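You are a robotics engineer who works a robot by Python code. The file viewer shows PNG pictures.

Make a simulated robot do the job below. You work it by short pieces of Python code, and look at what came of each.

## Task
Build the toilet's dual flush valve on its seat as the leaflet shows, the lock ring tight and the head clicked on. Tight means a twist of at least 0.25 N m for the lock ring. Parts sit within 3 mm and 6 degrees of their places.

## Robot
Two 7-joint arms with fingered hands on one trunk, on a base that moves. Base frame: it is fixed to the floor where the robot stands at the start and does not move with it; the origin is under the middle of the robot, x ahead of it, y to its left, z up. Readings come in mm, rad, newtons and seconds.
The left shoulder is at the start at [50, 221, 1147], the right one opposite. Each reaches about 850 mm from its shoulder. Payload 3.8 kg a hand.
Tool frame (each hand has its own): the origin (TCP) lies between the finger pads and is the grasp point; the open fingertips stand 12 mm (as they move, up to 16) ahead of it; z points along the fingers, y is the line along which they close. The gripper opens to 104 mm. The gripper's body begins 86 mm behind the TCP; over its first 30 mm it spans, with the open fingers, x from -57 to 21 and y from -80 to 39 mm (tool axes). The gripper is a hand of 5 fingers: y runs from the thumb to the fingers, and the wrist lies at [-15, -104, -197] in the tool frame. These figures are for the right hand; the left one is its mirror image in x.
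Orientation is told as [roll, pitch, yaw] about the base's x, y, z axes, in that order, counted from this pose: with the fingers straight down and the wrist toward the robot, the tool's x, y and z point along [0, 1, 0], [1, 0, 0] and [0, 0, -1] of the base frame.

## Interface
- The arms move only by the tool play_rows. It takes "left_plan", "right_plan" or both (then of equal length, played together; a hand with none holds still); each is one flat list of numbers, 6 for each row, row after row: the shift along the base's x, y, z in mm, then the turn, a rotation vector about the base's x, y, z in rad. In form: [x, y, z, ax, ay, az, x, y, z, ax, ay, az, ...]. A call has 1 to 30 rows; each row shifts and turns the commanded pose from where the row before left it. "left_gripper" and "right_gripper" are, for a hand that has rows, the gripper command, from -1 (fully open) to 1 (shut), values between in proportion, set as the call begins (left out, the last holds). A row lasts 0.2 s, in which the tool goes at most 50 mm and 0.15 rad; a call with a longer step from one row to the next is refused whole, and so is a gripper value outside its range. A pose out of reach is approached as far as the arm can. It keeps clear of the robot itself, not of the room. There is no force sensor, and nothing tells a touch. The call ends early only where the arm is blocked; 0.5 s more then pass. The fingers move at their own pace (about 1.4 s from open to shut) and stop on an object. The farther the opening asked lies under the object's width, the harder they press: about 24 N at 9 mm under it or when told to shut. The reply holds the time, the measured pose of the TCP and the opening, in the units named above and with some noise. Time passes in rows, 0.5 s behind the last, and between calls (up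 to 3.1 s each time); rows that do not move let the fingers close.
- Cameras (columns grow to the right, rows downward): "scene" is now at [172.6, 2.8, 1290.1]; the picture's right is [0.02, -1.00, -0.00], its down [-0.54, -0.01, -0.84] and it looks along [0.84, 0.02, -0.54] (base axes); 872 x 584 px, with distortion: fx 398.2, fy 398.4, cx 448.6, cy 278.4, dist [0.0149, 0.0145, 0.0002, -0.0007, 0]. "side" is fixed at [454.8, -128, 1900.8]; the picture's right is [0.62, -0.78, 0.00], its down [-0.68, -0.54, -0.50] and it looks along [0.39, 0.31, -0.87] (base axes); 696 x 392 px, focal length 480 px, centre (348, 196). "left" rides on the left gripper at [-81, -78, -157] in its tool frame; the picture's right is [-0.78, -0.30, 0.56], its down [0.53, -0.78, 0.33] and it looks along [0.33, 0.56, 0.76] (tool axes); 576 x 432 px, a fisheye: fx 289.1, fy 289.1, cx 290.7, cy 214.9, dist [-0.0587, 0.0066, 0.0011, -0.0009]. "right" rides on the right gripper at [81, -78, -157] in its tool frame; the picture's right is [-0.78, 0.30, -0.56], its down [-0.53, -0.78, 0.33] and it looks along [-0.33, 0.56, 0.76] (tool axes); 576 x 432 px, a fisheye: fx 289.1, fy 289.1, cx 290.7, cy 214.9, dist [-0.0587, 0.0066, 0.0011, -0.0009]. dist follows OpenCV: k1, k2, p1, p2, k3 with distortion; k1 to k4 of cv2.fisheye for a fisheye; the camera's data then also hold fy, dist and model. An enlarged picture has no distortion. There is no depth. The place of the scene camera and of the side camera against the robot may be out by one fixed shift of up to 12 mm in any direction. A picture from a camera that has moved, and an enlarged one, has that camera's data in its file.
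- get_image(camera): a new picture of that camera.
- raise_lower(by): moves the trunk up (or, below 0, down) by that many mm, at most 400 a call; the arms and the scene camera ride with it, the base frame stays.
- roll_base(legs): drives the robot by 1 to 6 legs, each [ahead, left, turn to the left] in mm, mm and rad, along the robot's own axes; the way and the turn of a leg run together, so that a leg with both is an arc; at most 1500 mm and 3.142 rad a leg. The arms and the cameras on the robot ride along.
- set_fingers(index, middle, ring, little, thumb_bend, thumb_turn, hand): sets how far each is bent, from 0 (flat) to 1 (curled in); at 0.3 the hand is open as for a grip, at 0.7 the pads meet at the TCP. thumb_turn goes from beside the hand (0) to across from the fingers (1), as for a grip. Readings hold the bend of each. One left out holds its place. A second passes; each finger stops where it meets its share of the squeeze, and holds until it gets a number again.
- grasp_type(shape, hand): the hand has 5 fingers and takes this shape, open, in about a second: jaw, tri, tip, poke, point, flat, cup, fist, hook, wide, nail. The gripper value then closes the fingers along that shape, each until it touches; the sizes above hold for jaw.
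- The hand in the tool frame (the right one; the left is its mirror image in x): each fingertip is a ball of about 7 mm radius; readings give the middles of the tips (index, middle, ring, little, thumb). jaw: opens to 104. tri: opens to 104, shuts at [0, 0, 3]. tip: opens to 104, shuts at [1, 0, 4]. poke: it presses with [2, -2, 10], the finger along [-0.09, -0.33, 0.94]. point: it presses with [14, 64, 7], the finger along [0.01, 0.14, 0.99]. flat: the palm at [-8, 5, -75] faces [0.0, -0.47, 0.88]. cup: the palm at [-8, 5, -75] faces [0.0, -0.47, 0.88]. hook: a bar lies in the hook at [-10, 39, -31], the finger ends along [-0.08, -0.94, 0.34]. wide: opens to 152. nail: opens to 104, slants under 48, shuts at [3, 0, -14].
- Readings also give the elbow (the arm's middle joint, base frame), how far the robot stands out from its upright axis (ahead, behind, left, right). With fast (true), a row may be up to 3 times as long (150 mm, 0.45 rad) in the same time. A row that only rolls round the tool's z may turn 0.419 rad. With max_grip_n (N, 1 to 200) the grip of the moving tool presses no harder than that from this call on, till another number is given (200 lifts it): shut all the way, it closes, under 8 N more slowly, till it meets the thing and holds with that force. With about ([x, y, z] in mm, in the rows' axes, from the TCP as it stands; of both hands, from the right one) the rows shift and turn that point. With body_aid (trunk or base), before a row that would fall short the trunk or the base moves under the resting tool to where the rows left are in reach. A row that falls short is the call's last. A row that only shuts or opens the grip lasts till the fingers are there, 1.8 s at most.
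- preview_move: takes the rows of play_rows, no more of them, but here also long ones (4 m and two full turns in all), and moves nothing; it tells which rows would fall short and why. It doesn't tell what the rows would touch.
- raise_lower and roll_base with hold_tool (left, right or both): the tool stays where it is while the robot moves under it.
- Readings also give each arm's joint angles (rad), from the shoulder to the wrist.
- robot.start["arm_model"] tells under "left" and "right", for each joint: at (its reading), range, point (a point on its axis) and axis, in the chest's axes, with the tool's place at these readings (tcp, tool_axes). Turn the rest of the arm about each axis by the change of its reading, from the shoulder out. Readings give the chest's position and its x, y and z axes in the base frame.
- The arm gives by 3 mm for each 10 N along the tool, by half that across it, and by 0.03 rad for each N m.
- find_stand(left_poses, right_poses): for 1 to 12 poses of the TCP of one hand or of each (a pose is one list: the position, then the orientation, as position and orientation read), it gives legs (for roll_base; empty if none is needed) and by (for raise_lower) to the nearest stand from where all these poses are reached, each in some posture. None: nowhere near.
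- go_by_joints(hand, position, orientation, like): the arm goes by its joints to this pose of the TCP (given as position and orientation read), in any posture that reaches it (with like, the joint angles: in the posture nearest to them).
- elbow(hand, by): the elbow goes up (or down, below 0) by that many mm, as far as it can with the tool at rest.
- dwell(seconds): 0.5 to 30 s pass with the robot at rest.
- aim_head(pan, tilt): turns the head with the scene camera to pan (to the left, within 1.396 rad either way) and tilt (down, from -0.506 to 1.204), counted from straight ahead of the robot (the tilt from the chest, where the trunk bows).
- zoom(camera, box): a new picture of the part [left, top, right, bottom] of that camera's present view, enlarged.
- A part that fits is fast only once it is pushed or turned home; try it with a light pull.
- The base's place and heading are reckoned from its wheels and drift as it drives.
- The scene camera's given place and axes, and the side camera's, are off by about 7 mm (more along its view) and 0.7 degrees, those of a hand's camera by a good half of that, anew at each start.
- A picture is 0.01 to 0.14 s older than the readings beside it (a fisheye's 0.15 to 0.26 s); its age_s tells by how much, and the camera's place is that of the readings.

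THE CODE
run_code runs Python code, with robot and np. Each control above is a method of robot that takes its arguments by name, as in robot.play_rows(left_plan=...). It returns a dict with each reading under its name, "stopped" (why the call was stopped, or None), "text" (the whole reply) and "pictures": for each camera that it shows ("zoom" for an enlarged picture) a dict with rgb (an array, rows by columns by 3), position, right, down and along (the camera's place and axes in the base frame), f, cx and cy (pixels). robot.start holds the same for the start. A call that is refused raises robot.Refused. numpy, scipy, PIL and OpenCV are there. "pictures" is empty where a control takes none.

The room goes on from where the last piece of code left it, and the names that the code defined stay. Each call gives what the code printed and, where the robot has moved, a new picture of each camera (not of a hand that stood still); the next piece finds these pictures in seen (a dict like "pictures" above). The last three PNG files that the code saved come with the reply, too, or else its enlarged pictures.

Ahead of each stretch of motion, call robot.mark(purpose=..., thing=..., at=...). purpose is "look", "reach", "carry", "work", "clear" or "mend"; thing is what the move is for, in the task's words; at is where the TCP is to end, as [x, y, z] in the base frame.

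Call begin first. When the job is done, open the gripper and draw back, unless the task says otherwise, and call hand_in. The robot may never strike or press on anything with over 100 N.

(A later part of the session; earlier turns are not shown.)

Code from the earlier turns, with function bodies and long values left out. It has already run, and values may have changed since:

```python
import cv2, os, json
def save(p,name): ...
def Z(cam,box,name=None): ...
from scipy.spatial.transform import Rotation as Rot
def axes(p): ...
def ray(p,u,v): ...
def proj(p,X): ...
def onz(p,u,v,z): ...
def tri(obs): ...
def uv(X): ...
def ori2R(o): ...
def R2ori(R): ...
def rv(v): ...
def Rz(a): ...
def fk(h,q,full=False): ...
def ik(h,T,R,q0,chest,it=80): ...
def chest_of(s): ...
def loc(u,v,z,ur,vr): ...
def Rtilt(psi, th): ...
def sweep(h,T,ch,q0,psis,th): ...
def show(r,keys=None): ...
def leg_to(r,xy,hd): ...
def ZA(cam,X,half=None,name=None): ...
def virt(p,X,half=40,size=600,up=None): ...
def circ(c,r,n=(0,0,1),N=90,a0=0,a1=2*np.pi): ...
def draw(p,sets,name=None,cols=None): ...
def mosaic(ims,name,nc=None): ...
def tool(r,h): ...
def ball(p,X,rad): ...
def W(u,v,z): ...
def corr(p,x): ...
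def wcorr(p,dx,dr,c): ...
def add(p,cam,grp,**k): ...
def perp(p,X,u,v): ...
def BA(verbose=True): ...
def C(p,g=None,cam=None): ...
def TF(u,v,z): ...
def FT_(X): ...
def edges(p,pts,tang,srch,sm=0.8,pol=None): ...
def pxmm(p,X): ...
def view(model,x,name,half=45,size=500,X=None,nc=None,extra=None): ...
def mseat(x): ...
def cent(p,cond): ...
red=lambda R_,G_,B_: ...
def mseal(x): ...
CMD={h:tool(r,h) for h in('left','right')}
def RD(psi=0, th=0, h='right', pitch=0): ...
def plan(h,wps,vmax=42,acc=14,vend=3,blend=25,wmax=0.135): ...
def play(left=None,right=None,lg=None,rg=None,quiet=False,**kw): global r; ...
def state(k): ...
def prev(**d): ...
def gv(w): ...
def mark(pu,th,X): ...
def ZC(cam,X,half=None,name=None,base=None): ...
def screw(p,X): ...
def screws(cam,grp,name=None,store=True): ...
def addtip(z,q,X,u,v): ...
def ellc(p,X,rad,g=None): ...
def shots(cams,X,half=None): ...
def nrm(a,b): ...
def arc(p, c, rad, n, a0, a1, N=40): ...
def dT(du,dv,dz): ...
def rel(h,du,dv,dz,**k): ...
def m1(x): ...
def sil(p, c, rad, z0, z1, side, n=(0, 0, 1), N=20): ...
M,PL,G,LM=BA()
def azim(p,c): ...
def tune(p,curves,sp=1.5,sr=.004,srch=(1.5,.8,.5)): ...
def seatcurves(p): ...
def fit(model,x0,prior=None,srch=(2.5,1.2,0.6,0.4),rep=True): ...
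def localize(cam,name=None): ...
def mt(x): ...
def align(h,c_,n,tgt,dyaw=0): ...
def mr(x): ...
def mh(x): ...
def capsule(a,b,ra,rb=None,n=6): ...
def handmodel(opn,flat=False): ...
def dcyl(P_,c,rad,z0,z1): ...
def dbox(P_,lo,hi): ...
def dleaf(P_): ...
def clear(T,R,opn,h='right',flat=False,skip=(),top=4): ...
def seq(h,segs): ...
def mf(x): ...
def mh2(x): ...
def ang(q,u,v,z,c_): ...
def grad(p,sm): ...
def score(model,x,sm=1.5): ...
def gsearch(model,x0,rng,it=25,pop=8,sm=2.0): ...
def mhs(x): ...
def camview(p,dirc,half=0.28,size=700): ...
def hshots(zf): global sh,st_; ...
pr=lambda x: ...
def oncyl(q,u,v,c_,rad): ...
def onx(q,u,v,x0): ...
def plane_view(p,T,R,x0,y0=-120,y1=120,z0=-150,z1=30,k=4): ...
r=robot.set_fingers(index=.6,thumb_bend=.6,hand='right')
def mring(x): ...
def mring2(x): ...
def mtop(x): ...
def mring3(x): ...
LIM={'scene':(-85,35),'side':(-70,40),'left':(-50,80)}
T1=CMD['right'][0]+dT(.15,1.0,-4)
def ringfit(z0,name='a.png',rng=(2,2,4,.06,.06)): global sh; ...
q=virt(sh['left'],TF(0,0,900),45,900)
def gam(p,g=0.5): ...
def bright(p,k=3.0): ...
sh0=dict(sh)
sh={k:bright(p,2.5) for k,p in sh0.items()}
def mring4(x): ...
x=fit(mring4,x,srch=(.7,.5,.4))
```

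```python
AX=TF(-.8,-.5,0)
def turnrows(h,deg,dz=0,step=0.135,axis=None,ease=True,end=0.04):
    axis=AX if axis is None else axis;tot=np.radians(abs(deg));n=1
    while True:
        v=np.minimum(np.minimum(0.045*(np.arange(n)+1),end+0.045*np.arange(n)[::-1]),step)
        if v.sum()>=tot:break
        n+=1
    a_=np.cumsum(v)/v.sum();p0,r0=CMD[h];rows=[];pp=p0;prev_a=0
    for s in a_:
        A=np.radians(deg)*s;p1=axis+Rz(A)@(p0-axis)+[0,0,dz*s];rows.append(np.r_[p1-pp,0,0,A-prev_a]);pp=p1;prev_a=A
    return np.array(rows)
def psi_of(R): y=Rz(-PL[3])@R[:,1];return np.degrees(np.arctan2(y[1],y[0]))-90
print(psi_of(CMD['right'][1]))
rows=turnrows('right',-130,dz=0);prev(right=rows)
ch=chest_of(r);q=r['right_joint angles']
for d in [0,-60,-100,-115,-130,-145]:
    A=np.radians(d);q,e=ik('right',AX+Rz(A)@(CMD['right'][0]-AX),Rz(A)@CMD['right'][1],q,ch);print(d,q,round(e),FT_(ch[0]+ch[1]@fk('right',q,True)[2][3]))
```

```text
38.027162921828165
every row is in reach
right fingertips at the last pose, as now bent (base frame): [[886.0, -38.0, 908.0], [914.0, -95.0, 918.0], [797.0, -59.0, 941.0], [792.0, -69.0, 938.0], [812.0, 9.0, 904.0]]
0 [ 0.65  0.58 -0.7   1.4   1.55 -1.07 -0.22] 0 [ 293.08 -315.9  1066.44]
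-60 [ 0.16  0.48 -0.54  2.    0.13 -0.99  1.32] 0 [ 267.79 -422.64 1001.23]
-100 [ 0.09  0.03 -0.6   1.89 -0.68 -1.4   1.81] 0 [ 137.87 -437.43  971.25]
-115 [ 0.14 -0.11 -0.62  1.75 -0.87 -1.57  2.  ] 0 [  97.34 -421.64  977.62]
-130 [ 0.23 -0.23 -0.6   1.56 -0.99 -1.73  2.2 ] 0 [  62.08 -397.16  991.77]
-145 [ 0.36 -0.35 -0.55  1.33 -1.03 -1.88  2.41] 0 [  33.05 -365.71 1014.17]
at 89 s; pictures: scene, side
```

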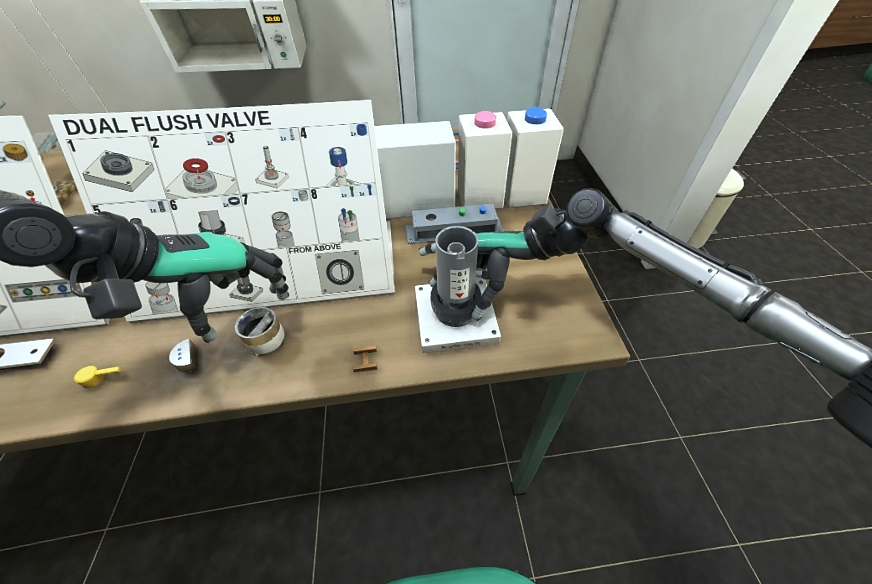

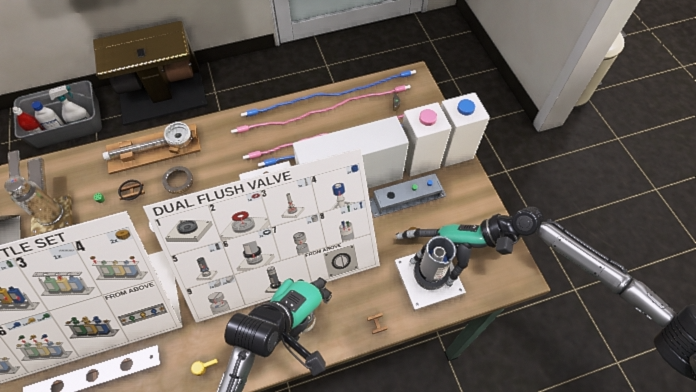

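```python
mark('work','lock ring',TF(0,0,905))
hb=ZC('right',CMD['right'][0],half=90)
play(right=turnrows('right',-125,dz=0));print(r['right_fingertips'],r['right_joint angles'])
ha=ZC('right',CMD['right'][0],half=90)
def ringshots(z0):
    global sh,sh0
    sh0=shots(['scene','side','left'],TF(0,0,z0-7),{'scene':73,'side':58,'left':50});sh={k:bright(p,2.5) for k,p in sh0.items()}
ringshots(916)
mosaic([virt(p,TF(0,0,910),60,600)['rgb'] for p in sh0.values()]+[gam(hb,.6)['rgb'],gam(ha,.6)['rgb']],'a.png',3)
```

```text
right at [ -4.87  -7.43 908.4 ] cmd [ -7.04  -6.62 906.19] rot err [ 0.13 -3.06 -0.96] open 73.2 t 93.2
[[9.1, 51.0, 5.7], [-10.7, 105.7, -19.8], [-24.9, -9.4, -62.4], [-36.2, -8.9, -67.0], [4.8, -36.8, 5.7]] [0.335, -0.023, -0.778, 1.639, -0.731, -1.827, 2.257]
BL [-0.15  0.24] 
scene loc 1 [0.05 0.04 0.  ] [-0.18  0.19 -0.02] cost 0.0
BL [-0.11 -0.08] 
side loc 1 [ 0.03 -0.04  0.  ] [ 0.05  0.03 -0.01] cost 0.0
FL [-1.82  1.64] BL [-2.    1.69] 
left loc 2 [ 0.94 -0.9  -0.2 ] [2.38 2.16 0.96] cost 1.3
at 93 s; pictures: scene, right, side, a.png
```

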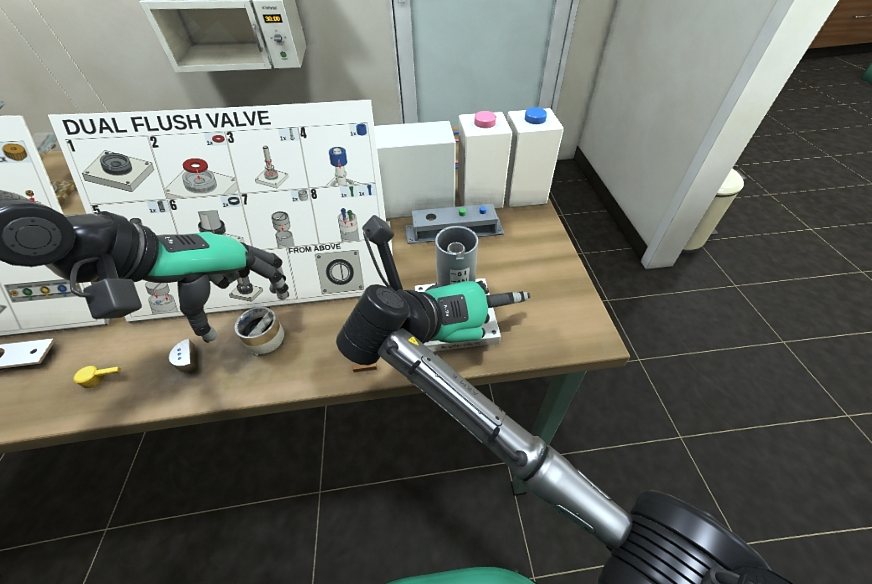

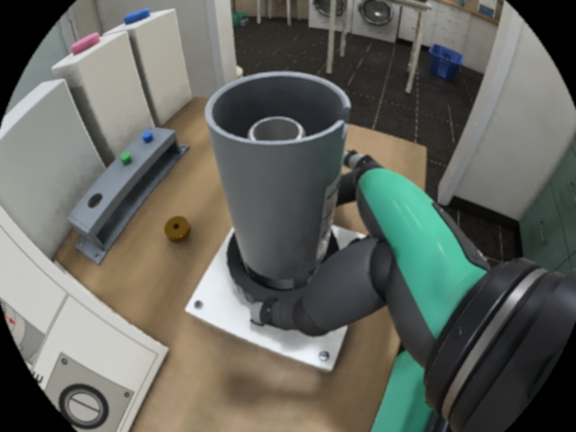

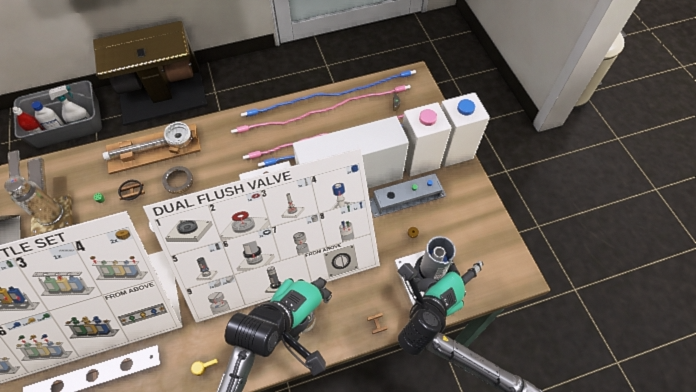

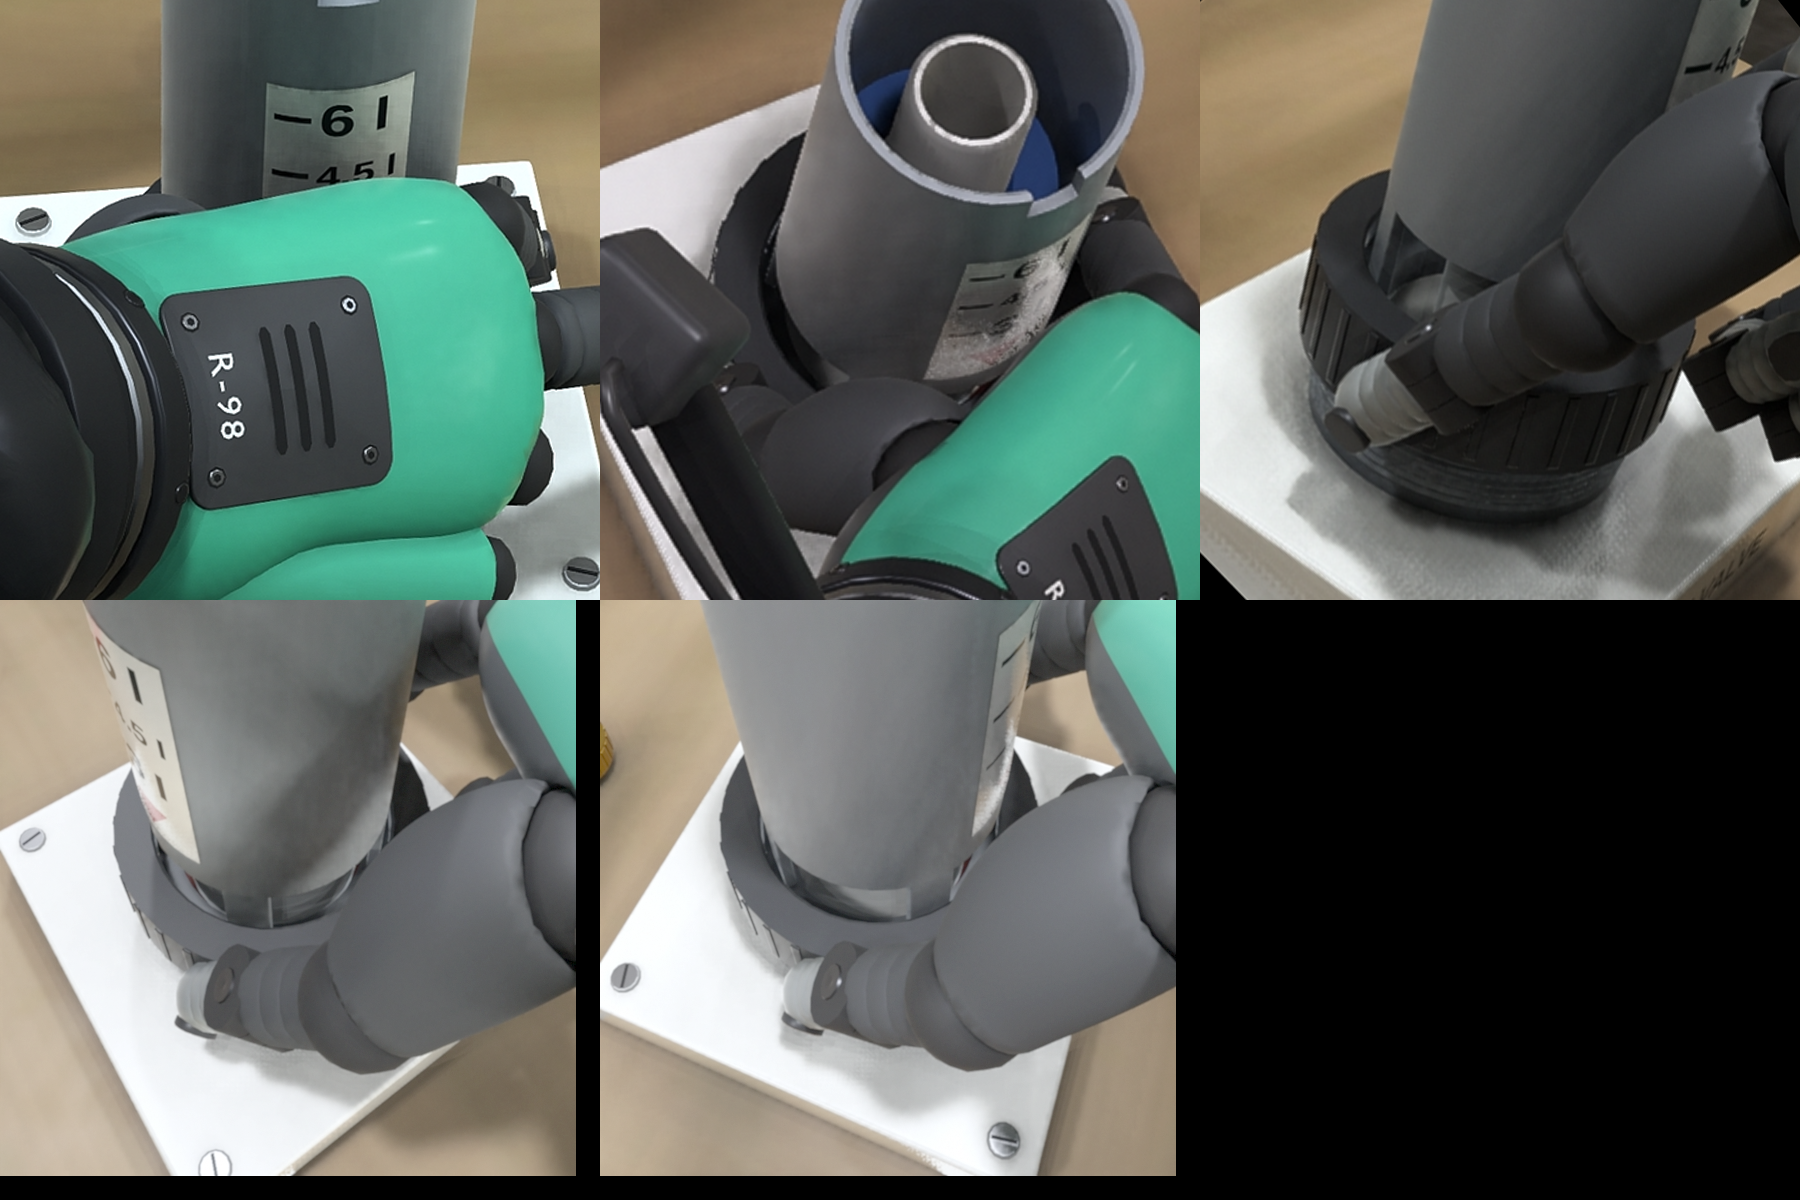

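```python
def ringpose(psi,zc,th=36,back=0):
    R=RD(psi,th);hv=np.cross([0,0,1.],R[:,1]);c_=AX.copy();c_[2]=zc+0.7
    return c_-R@np.array([0,-1,3.5])-back*hv,R
def swing(psi1,zc,back=3,step=0.145):
    psi0=psi_of(CMD['right'][1]);tot=np.radians(abs(psi1-psi0));n=1
    while True:
        v=np.minimum(np.minimum(0.06*(np.arange(n)+.6),.05+0.06*np.arange(n)[::-1]),step)
        if v.sum()>=tot:break
        n+=1
    s=np.cumsum(v)/v.sum();p0,r0=CMD['right'];pa,ra=ringpose(psi0,zc);dp=ra.T@(p0-pa);dr=Rot.from_matrix(ra.T@r0).as_rotvec();rows=[]
    for i,si in enumerate(s):
        w=max(0,1-(i+1)/3);b=back*min(1,(i+1)/2,(n-1-i)/2)
        p1,r1=ringpose(psi0+(psi1-psi0)*si,zc,back=b);p1=p1+r1@dp*w;r1=r1@rv(dr*w)
        rows.append(np.r_[p1-p0,Rot.from_matrix(r1@r0.T).as_rotvec()]);p0,r0=p1,r1
    return np.array(rows)
play(right=np.zeros((1,6)),rg=gv(96));print(r['right_shape'],r['right_fingertips'],r['right_bend'])
rows=swing(45,907);print(np.linalg.norm(rows[:,3:],axis=1).max());prev(right=rows)
play(right=rows);print(r['right_fingertips'],r['right_bend'])
ringshots(916)
def ringz(z0):
    x=gsearch(mring4,[0,0,z0,0,0,20.3,29.35],[1,1,3,.02,.02,0,0],it=25,pop=10);x=fit(mring4,x,prior=lambda x:[(x[5]-20.3)/.2,(x[6]-29.35)/.1],srch=(.7,.5,.4));print('ring',x,x[3:5]*1000);return x
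XR=ringz(916);view(mring4,XR,'a.png',half=62,size=660,X=TF(0,0,910))
```

```text
right at [ -5.46  -7.8  906.  ] cmd [ -7.04  -6.62 906.19] rot err [-1.97 -1.17 -6.02] open 100.0 t 94.9
tri [[7.9, 59.4, 3.3], [-9.0, 60.9, 4.5], [-25.3, -8.4, -56.2], [-35.1, -8.0, -62.3], [0.2, -56.1, 2.1]] [0.29, 0.3, 0.96, 0.96, 0.17, 0.97]
0.14411680306226868
every row is in reach
right fingertips at the last pose, as now bent (base frame): [[828.0, 40.0, 912.0], [840.0, 44.0, 901.0], [902.0, -12.0, 940.0], [915.0, -9.0, 939.0], [860.0, -71.0, 908.0]]
right at [  0.91   3.09 909.7 ] cmd [ -0.05   1.66 910.53] rot err [ 3.76 -2.35 -1.32] open 94.0 t 99.0
[[8.7, 55.9, 4.2], [-9.0, 54.7, 4.9], [-24.3, -7.8, -54.5], [-35.1, -8.0, -62.3], [0.2, -56.1, 2.1]] [0.33, 0.33, 0.95, 0.96, 0.34, 0.98]
FL [-0.07 -0.21] FR [ 0.04 -0.22] 
scene loc 2 [0.04 0.01 0.45] [ 0.2  -0.09 -0.06] cost 0.1
FL [-0.17 -0.3 ] FR [-0.2  -0.27] 
side loc 2 [ 0.03 -0.14  0.02] [ 0.15  0.03 -0.03] cost 0.3
FL [-1.43  1.32] FR [-1.77  1.16] 
left loc 2 [ 0.98 -0.64 -0.57] [ 0.66  1.54 -1.39] cost 1.0
gs 4.38 [  0.02   0.19 917.51   0.    -0.01  20.3   29.35]
fit med [(0.11, 30), (0.04, 35), (0.1, 25), (0.06, 29), (0.15, 30), (0.19, 26), (0.11, 31), (0.06, 32), (0.05, 29), (0.03, 13)]
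ring [  0.12   0.19 917.47  -0.    -0.    20.27  29.3 ] [-0.43 -3.84]
at 99 s; pictures: scene, right, side, a.png
```

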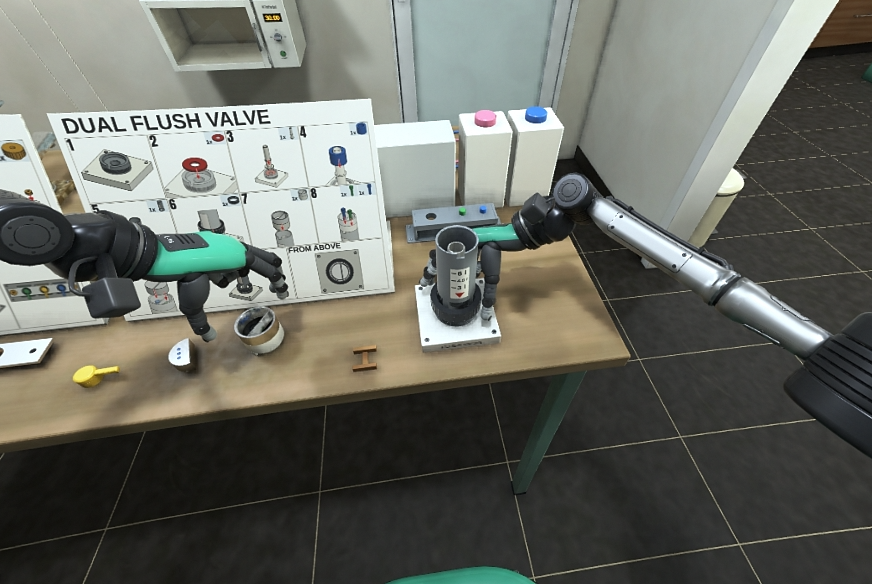

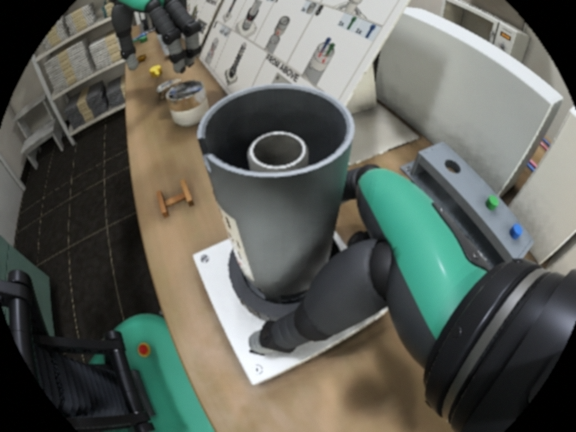

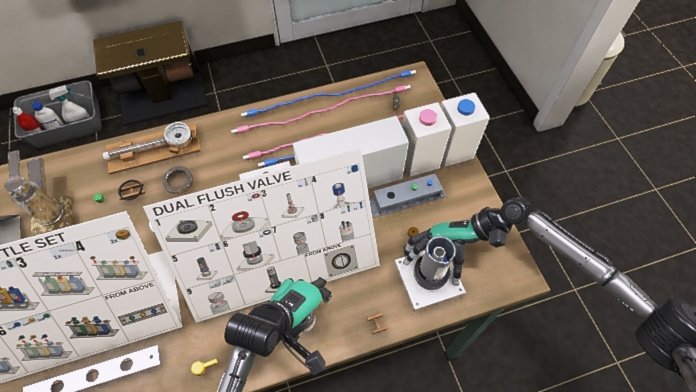

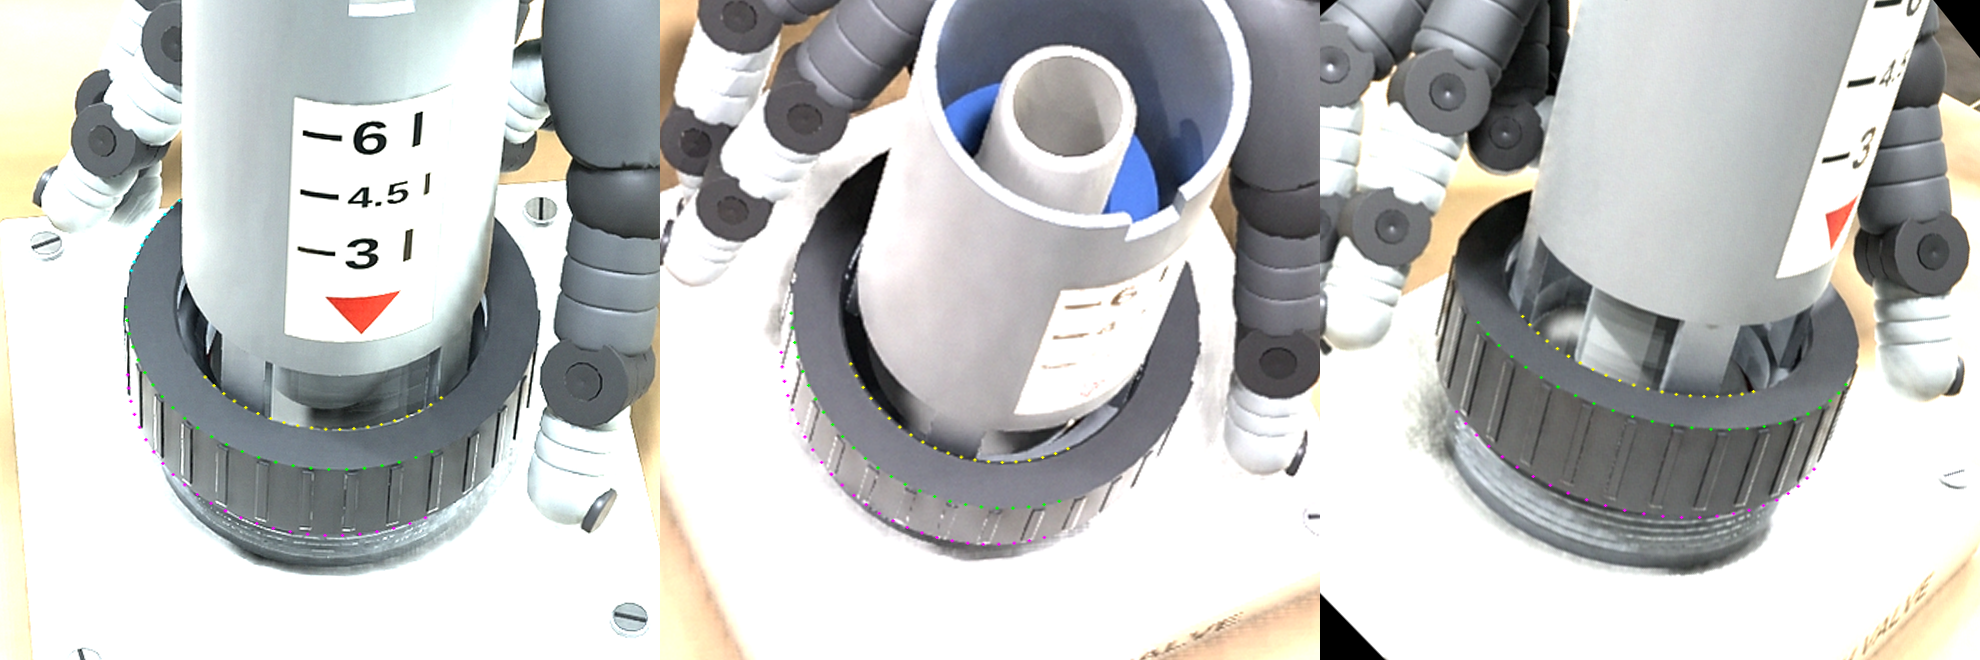

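```python
def stroke(force=14,deg=-133,dz=-1.2,step=0.14):
    play(right=np.zeros((1,6)),rg=1,max_grip_n=force,quiet=True);print('grip',r['right_opening'],r['right_fingertips'][0],r['right_fingertips'][1],r['right_fingertips'][4],r['clock'])
    hb=ZC('right',CMD['right'][0],half=80)
    play(right=turnrows('right',deg,dz=dz,step=step));print('end',r['right_opening'],r['right_fingertips'][0],r['right_fingertips'][1],r['right_fingertips'][4])
    ha=ZC('right',CMD['right'][0],half=80)
    return hb,ha
def back(zc,psi=45):
    play(right=np.zeros((1,6)),rg=gv(94),quiet=True)
    play(right=swing(psi,zc))
hb,ha=stroke()
ringshots(916)
mosaic([gam(hb,.6)['rgb'],gam(ha,.6)['rgb'],virt(gam(sh0['left'],.6),TF(0,0,910),55,576)['rgb']],'a.png',3)
```

```text
grip 71.6 [9.3, 42.1, 3.5] [-9.5, 41.6, 3.8] [0.1, -44.0, 3.0] 100.5
right at [  0.1   -2.75 909.  ] cmd [  0.27  -2.52 909.33] rot err [3.64 1.13 1.96] open 70.4 t 104.6
end 70.4 [9.3, 42.1, 3.5] [-9.5, 41.6, 3.8] [0.1, -44.0, 3.0]

BL [-0.11 -0.09] 
side loc 1 [ 0.03 -0.05  0.  ] [ 0.05  0.03 -0.01] cost 0.0
FL [-0.31 -0.49] BL [-0.51 -0.28] 
left loc 2 [-0.06 -0.49  0.94] [ 0.8  -0.24  0.68] cost 0.6
at 105 s; pictures: scene, right, side, a.png
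```

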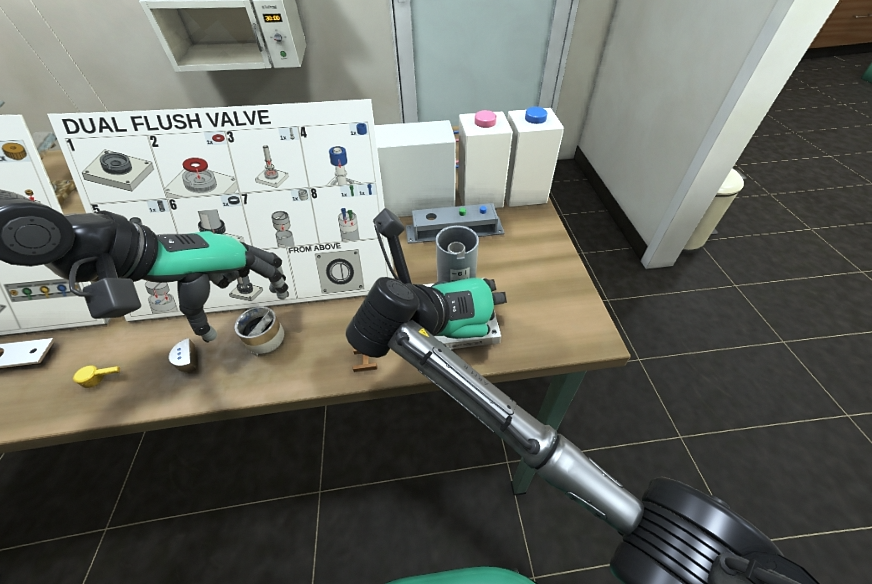

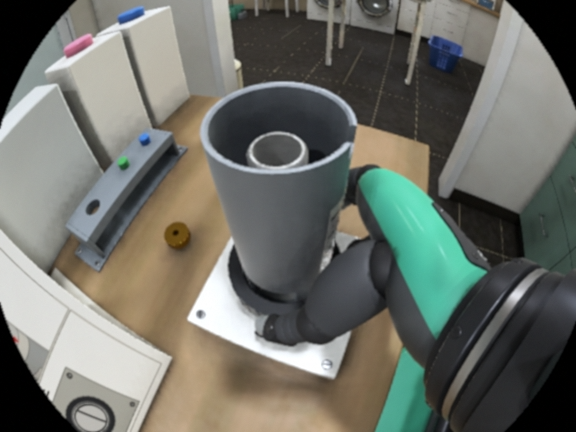

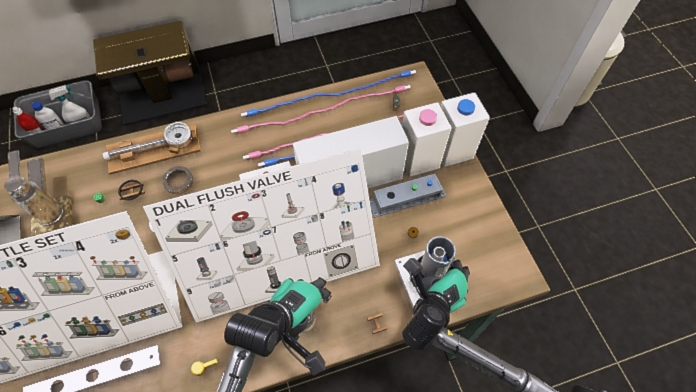

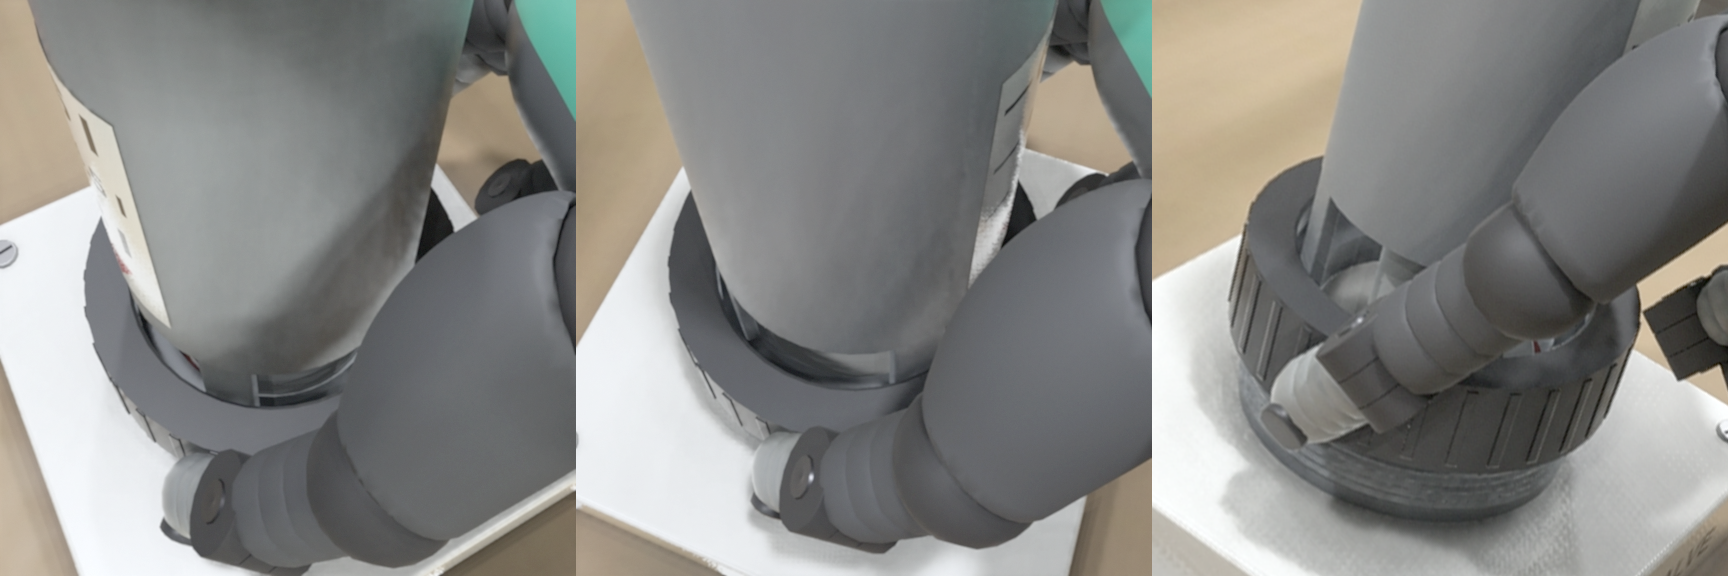

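```python
def unwrap(p,z0,a0,a1,k=10):
    aa,zz=np.meshgrid(np.arange(a0,a1,1/k),np.arange(z0+1,z0-22,-.15));A=np.radians(aa.ravel())+PL[3]
    X=np.c_[PL[0]+38.6*np.cos(A),PL[1]+38.6*np.sin(A),zz.ravel()];m=proj(p,X).astype(np.float32).reshape(*aa.shape,2)
    return cv2.remap(np.asarray(p['rgb']).astype(np.uint8),m[...,0],m[...,1],cv2.INTER_CUBIC)
UW=[]
def keep(z0): UW.append(unwrap(bright(sh0['left'],2.5),z0,-200,-85))
ZS=[918.4,917.5];keep(916)
for i in range(2):
    back(ZS[-1]-1.2-10.2);ringshots(ZS[-1]-1);XR=ringz(ZS[-1]-1.2);ZS.append(XR[2]);keep(XR[2])
    stroke();ringshots(ZS[-1]-1);keep(ZS[-1]-1.2)
print(ZS);mosaic(UW,'a.png',1)
```

```text
right at [  0.94   2.28 909.3 ] cmd [ -0.05   1.66 909.63] rot err [ 0.93 -0.93 -0.32] open 94.0 t 110.5
FL [ 0.05 -0.21] FR [ 0.1  -0.24] 
scene loc 2 [-0.01 -0.02  0.23] [ 0.2  -0.19 -0.19] cost 0.0
FL [-0.17 -0.3 ] FR [-0.2  -0.27] BL [-0.1  -0.11] 
side loc 3 [ 0.03 -0.11  0.05] [ 0.11  0.02 -0.07] cost 0.9
FL [-0.1   0.07] FR [-0.91 -0.1 ] BL [-0.24 -0.24] 
left loc 3 [-0.05  0.83 -0.46] [ 1.62  0.04 -1.4 ] cost 1.0
gs 4.27 [ -0.18   0.33 917.08  -0.01  -0.02  20.3   29.35]
fit med [(0.09, 28), (0.04, 41), (0.15, 29), (0.15, 29), (0.15, 30), (0.18, 25), (0.18, 32), (0.02, 41), (0.09, 30), (0.02, 19)]
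ring [ -0.03   0.19 916.8   -0.    -0.01  20.24  29.37] [-0.95 -6.18]
grip 70.5 [8.4, 40.9, 4.3] [-8.9, 40.5, 4.3] [-0.4, -43.9, 2.7] 112.4
right at [  0.44  -3.48 908.6 ] cmd [  0.27  -2.52 908.43] rot err [-0.35  0.99  1.97] open 69.4 t 116.6
end 69.4 [8.4, 40.9, 4.3] [-8.9, 40.5, 4.3] [0.0, -45.3, 3.1]

BL [-0.11 -0.1 ] 
side loc 1 [ 0.03 -0.05  0.  ] [ 0.05  0.03 -0.01] cost 0.0
BL [-0.72 -0.13] 
left loc 1 [ 0.02 -0.25 -0.12] [ 0.65  0.07 -0.06] cost 0.1
right at [  0.57   0.62 907.4 ] cmd [ -0.05   1.66 908.93] rot err [-2.6   4.02  0.68] open 94.8 t 122.0
FL [-0.08 -0.1 ] FR [-0.04 -0.12] 
scene loc 2 [ 0.03 -0.    0.2 ] [ 0.11  0.   -0.14] cost 0.0
FL [-0.16 -0.3 ] FR [-0.21 -0.27] BL [-0.1  -0.11] 
side loc 3 [ 0.03 -0.11  0.05] [ 0.11  0.02 -0.07] cost 0.9
FL [-0.17  0.08] FR [-0.92 -0.09] BL [-0.38 -0.34] 
left loc 3 [ 0.02  0.74 -0.6 ] [ 1.54 -0.47 -1.03] cost 0.9
gs 4.29 [ -0.12  -0.13 916.01  -0.     0.01  20.3   29.35]
fit med [(0.17, 29), (0.04, 36), (0.16, 27), (0.15, 29), (0.2, 27), (0.18, 27), (0.16, 32), (0.04, 38), (0.05, 30), (0.03, 19)]
ring [ -0.04   0.29 915.82   0.01  -0.    20.46  29.34] [ 5.08 -3.51]
grip 70.1 [9.7, 42.0, 4.1] [-7.8, 41.9, 4.0] [0.8, -44.5, 3.2] 123.9
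right at [ -0.03  -3.3  906.3 ] cmd [  0.27  -2.52 907.73] rot err [-0.21 -3.01  0.96] open 69.5 t 128.2
end 69.5 [8.9, 40.8, 3.9] [-7.8, 41.9, 4.0] [1.7, -44.2, 2.7]

BL [-0.12 -0.07] 
side loc 1 [ 0.04 -0.04  0.  ] [ 0.04  0.04 -0.01] cost 0.0
FL [-0.87  0.21] BL [-1.17 -0.07] 
left loc 2 [ 0.12 -0.24 -0.25] [ 1.54 -0.29  0.92] cost 0.3
[918.4, 917.5, np.float64(916.801507009371), np.float64(915.8242084781278)]
at 128 s; pictures: scene, side, a.png
```

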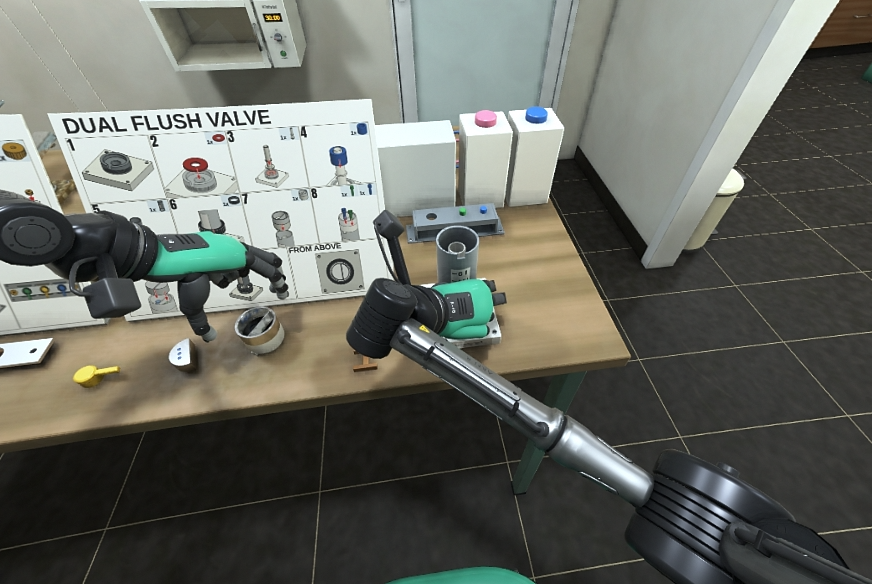

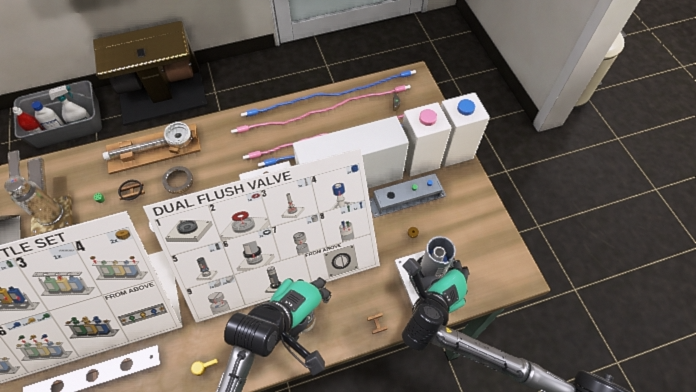

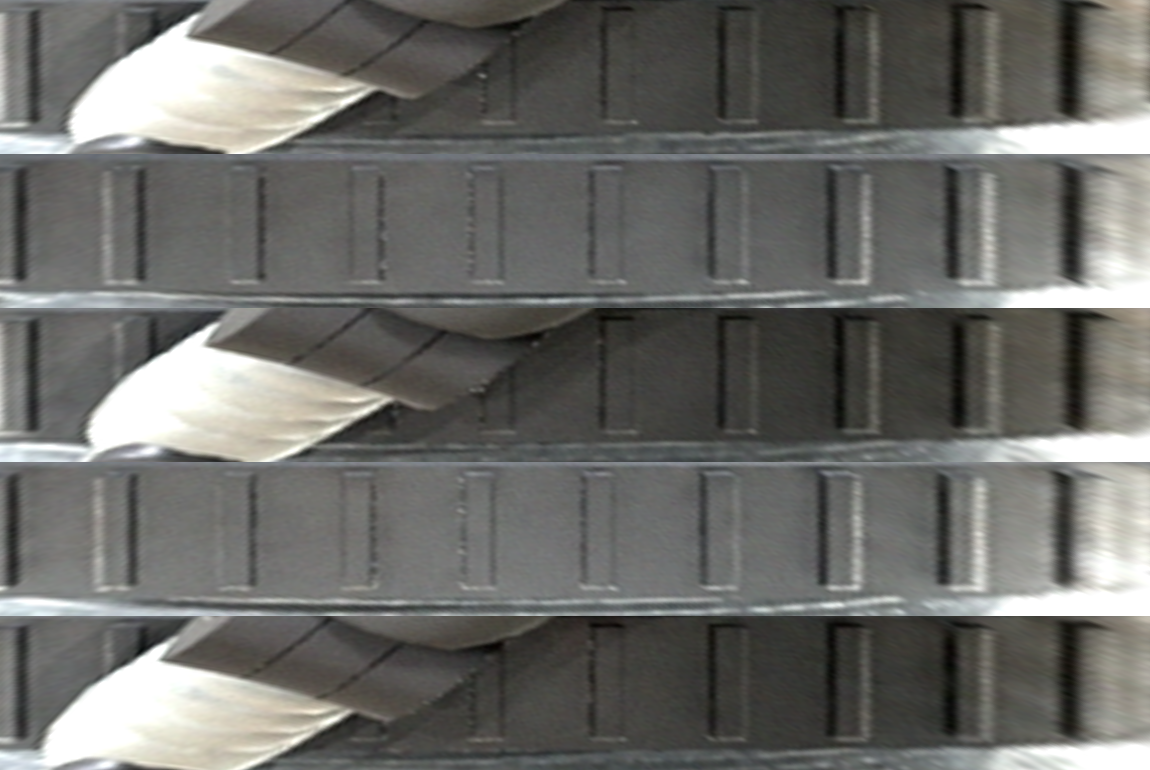

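```python
def yawerr(): return Rot.from_matrix(tool(r,'right')[1]@CMD['right'][1].T).as_rotvec()[2]*1000
UW=UW[-1:]
for i in range(2):
    back(ZS[-1]-.9-10.2,50);ringshots(ZS[-1]-1);XR=ringz(ZS[-1]-.9);ZS.append(round(float(XR[2]),2));keep(XR[2])
    if ZS[-2]-ZS[-1]<0.4: print('no longer sinks');break
    stroke(deg=-138,dz=-1);ringshots(ZS[-1]-1);keep(ZS[-1]-.9);print('yaw lag',yawerr())
    if yawerr()>6: break
print(ZS);mosaic(UW,'a.png',1)
```

```text
right at [  2.37   1.88 907.1 ] cmd [ -0.24   1.72 908.26] rot err [-1.68 -2.51  4.41] open 92.7 t 134.1
FL [ 0.01 -0.11] FR [ 0.03 -0.13] 
scene loc 2 [ 0.   -0.01  0.13] [ 0.11 -0.08 -0.11] cost 0.0
FL [-0.17 -0.3 ] FR [-0.21 -0.28] BL [-0.09 -0.1 ] 
side loc 3 [ 0.03 -0.11  0.06] [ 0.11  0.02 -0.08] cost 1.1
FL [-0.11  0.02] FR [-0.95 -0.17] BL [-0.33 -0.39] 
left loc 3 [-0.04  0.86 -0.53] [ 1.74 -0.37 -1.25] cost 1.2
gs 4.26 [ -0.01  -0.08 915.84  -0.02  -0.    20.3   29.35]
fit med [(0.04, 29), (0.05, 38), (0.06, 25), (0.07, 33), (0.14, 36), (0.15, 29), (0.12, 32), (0.04, 33), (0.07, 27), (0.04, 17)]
ring [  0.02   0.05 915.56  -0.01  -0.01  20.23  29.4 ] [-6.47 -6.69]
no longer sinks
[918.4, 917.5, np.float64(916.801507009371), np.float64(915.8242084781278), 915.56]
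at 134 s; pictures: scene, right, side, a.png
```

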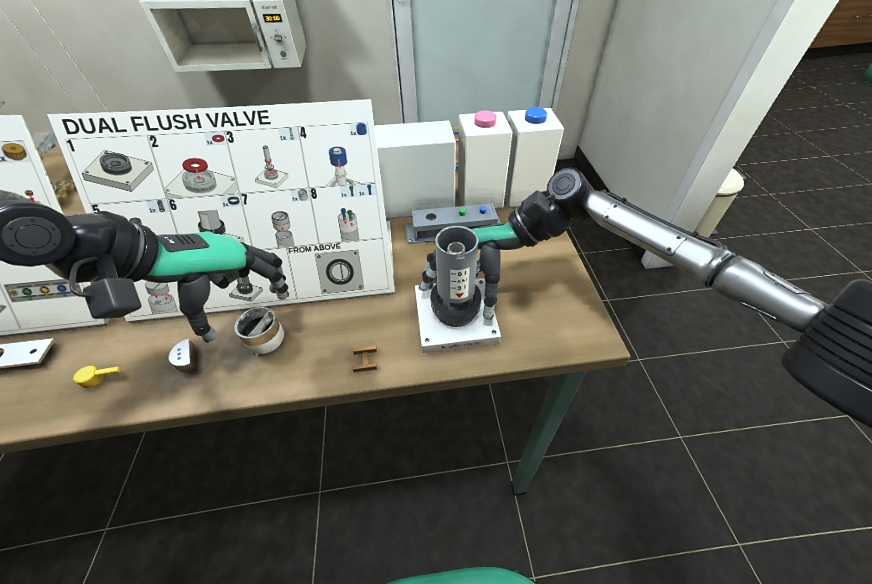

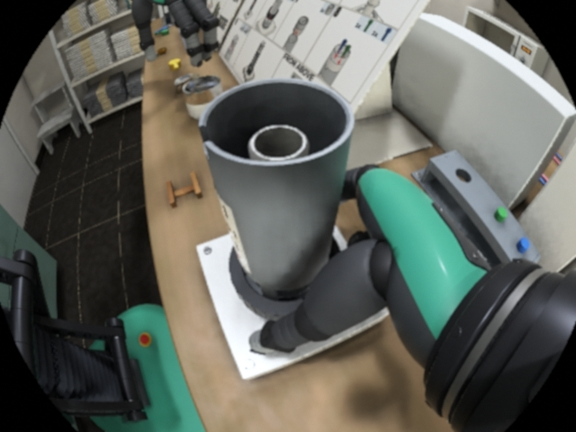

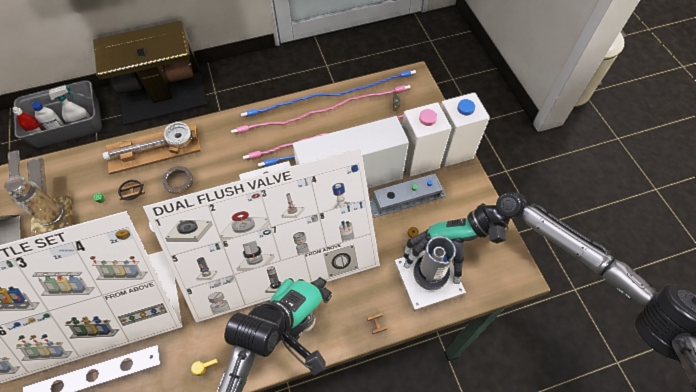

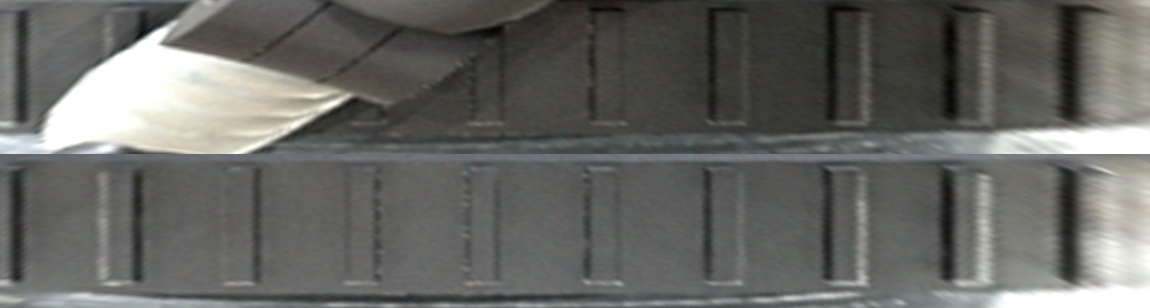

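```python
def ringz(z0):
    f=lambda x:mring4([x[0],x[1],x[2],0,0,20.3,29.35])
    x=gsearch(f,[0,0,z0],[.6,.6,2.5],it=15,pop=10);x=fit(f,x,prior=lambda x:[x[0]/.15,(x[1]-.1)/.15],srch=(.7,.5,.4),rep=False);print('ring',x);return x
ZS[-1]=round(float(ringz(915.4)[2]),2);UW=UW[-1:]
for i in range(2):
    stroke(deg=-138,dz=-.8);ringshots(ZS[-1]-1);keep(ZS[-1]-.8);print('yaw lag',yawerr())
    if yawerr()>6: break
    back(ZS[-1]-.8-10.2,50);ringshots(ZS[-1]-1);XR=ringz(ZS[-1]-.8);ZS.append(round(float(XR[2]),2));keep(XR[2])
    if ZS[-2]-ZS[-1]<0.4: print('no longer sinks');break
print(ZS);mosaic(UW,'a.png',1)
```

```text
gs 4.25 [ -0.22  -0.07 915.65]
ring [ -0.     0.13 915.26]
grip 72.5 [9.3, 43.7, 3.8] [-9.0, 44.3, 4.2] [-0.1, -43.0, 2.7] 135.4
right at [  0.25  -2.42 907.6 ] cmd [  0.27  -2.52 907.46] rot err [ 0.58  3.02 -4.04] open 68.3 t 139.9
end 68.3 [9.2, 40.9, 3.9] [-8.2, 42.0, 4.5] [-0.1, -43.0, 2.7]

BL [-0.12 -0.07] 
side loc 1 [ 0.04 -0.04  0.  ] [ 0.04  0.04 -0.01] cost 0.0
FL [0.58 0.86] BL [0.48 1.12] 
left loc 2 [0.46 0.15 0.1 ] [0.06 0.67 1.08] cost 0.2
yaw lag -4.035727291005904
right at [  1.18  -0.53 906.7 ] cmd [ -0.24   1.72 907.79] rot err [-0.78  3.25  4.41] open 92.5 t 145.8
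FL [-0.01 -0.71] FR [-0.01 -0.71] 
scene loc 2 [-0.01 -0.14  0.27] [ 0.67 -0.14  0.04] cost 0.1
FL [-0.17 -0.3 ] FR [-0.21 -0.29] BL [-0.05 -0.09] 
side loc 3 [ 0.03 -0.11  0.05] [ 0.11  0.01 -0.08] cost 1.2
FL [0.7  0.64] FR [0.3  0.45] BL [0.86 0.52] 
left loc 3 [ 0.12  1.03 -0.83] [-0.13  0.72 -1.46] cost 0.9
gs 4.29 [  0.15  -0.03 914.63]
ring [  0.08   0.13 914.45]
grip 70.4 [9.2, 42.6, 3.8] [-9.1, 42.8, 3.8] [0.4, -43.4, 3.8] 147.7
right at [  0.61  -2.43 906.6 ] cmd [  0.27  -2.52 906.99] rot err [0.64 1.02 4.96] open 69.6 t 152.0
end 69.6 [9.6, 41.0, 4.9] [-8.9, 41.9, 4.5] [0.4, -43.4, 3.8]

BL [-0.11 -0.08] 
side loc 1 [ 0.03 -0.04  0.  ] [ 0.05  0.03 -0.01] cost 0.0
FL [0.9  0.74] BL [0.94 1.07] 
left loc 2 [0.37 0.28 0.1 ] [-0.63  0.75  0.54] cost 0.1
yaw lag 4.964950390168315
right at [  1.44   0.94 906.5 ] cmd [ -0.24   1.72 906.98] rot err [-0.52  0.44  6.41] open 92.2 t 158.5
FL [-0.12 -0.13] FR [ 0.   -0.15] 
scene loc 2 [0.06 0.03 0.48] [ 0.13 -0.03 -0.08] cost 0.1
FL [-0.17 -0.3 ] FR [-0.2  -0.29] BL [-0.08 -0.1 ] 
side loc 3 [ 0.03 -0.11  0.06] [ 0.11  0.02 -0.08] cost 1.1
FL [0.61 1.06] FR [0.32 0.9 ] 
left loc 2 [ 0.51  0.82 -0.55] [ 0.21  1.17 -1.24] cost 0.8
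gs 4.29 [  0.05   0.17 913.74]
ring [  0.03   0.12 913.67]
[918.4, 917.5, np.float64(916.801507009371), np.float64(915.8242084781278), 915.26, 914.45, 913.67]
at 159 s; pictures: scene, side, a.png
```

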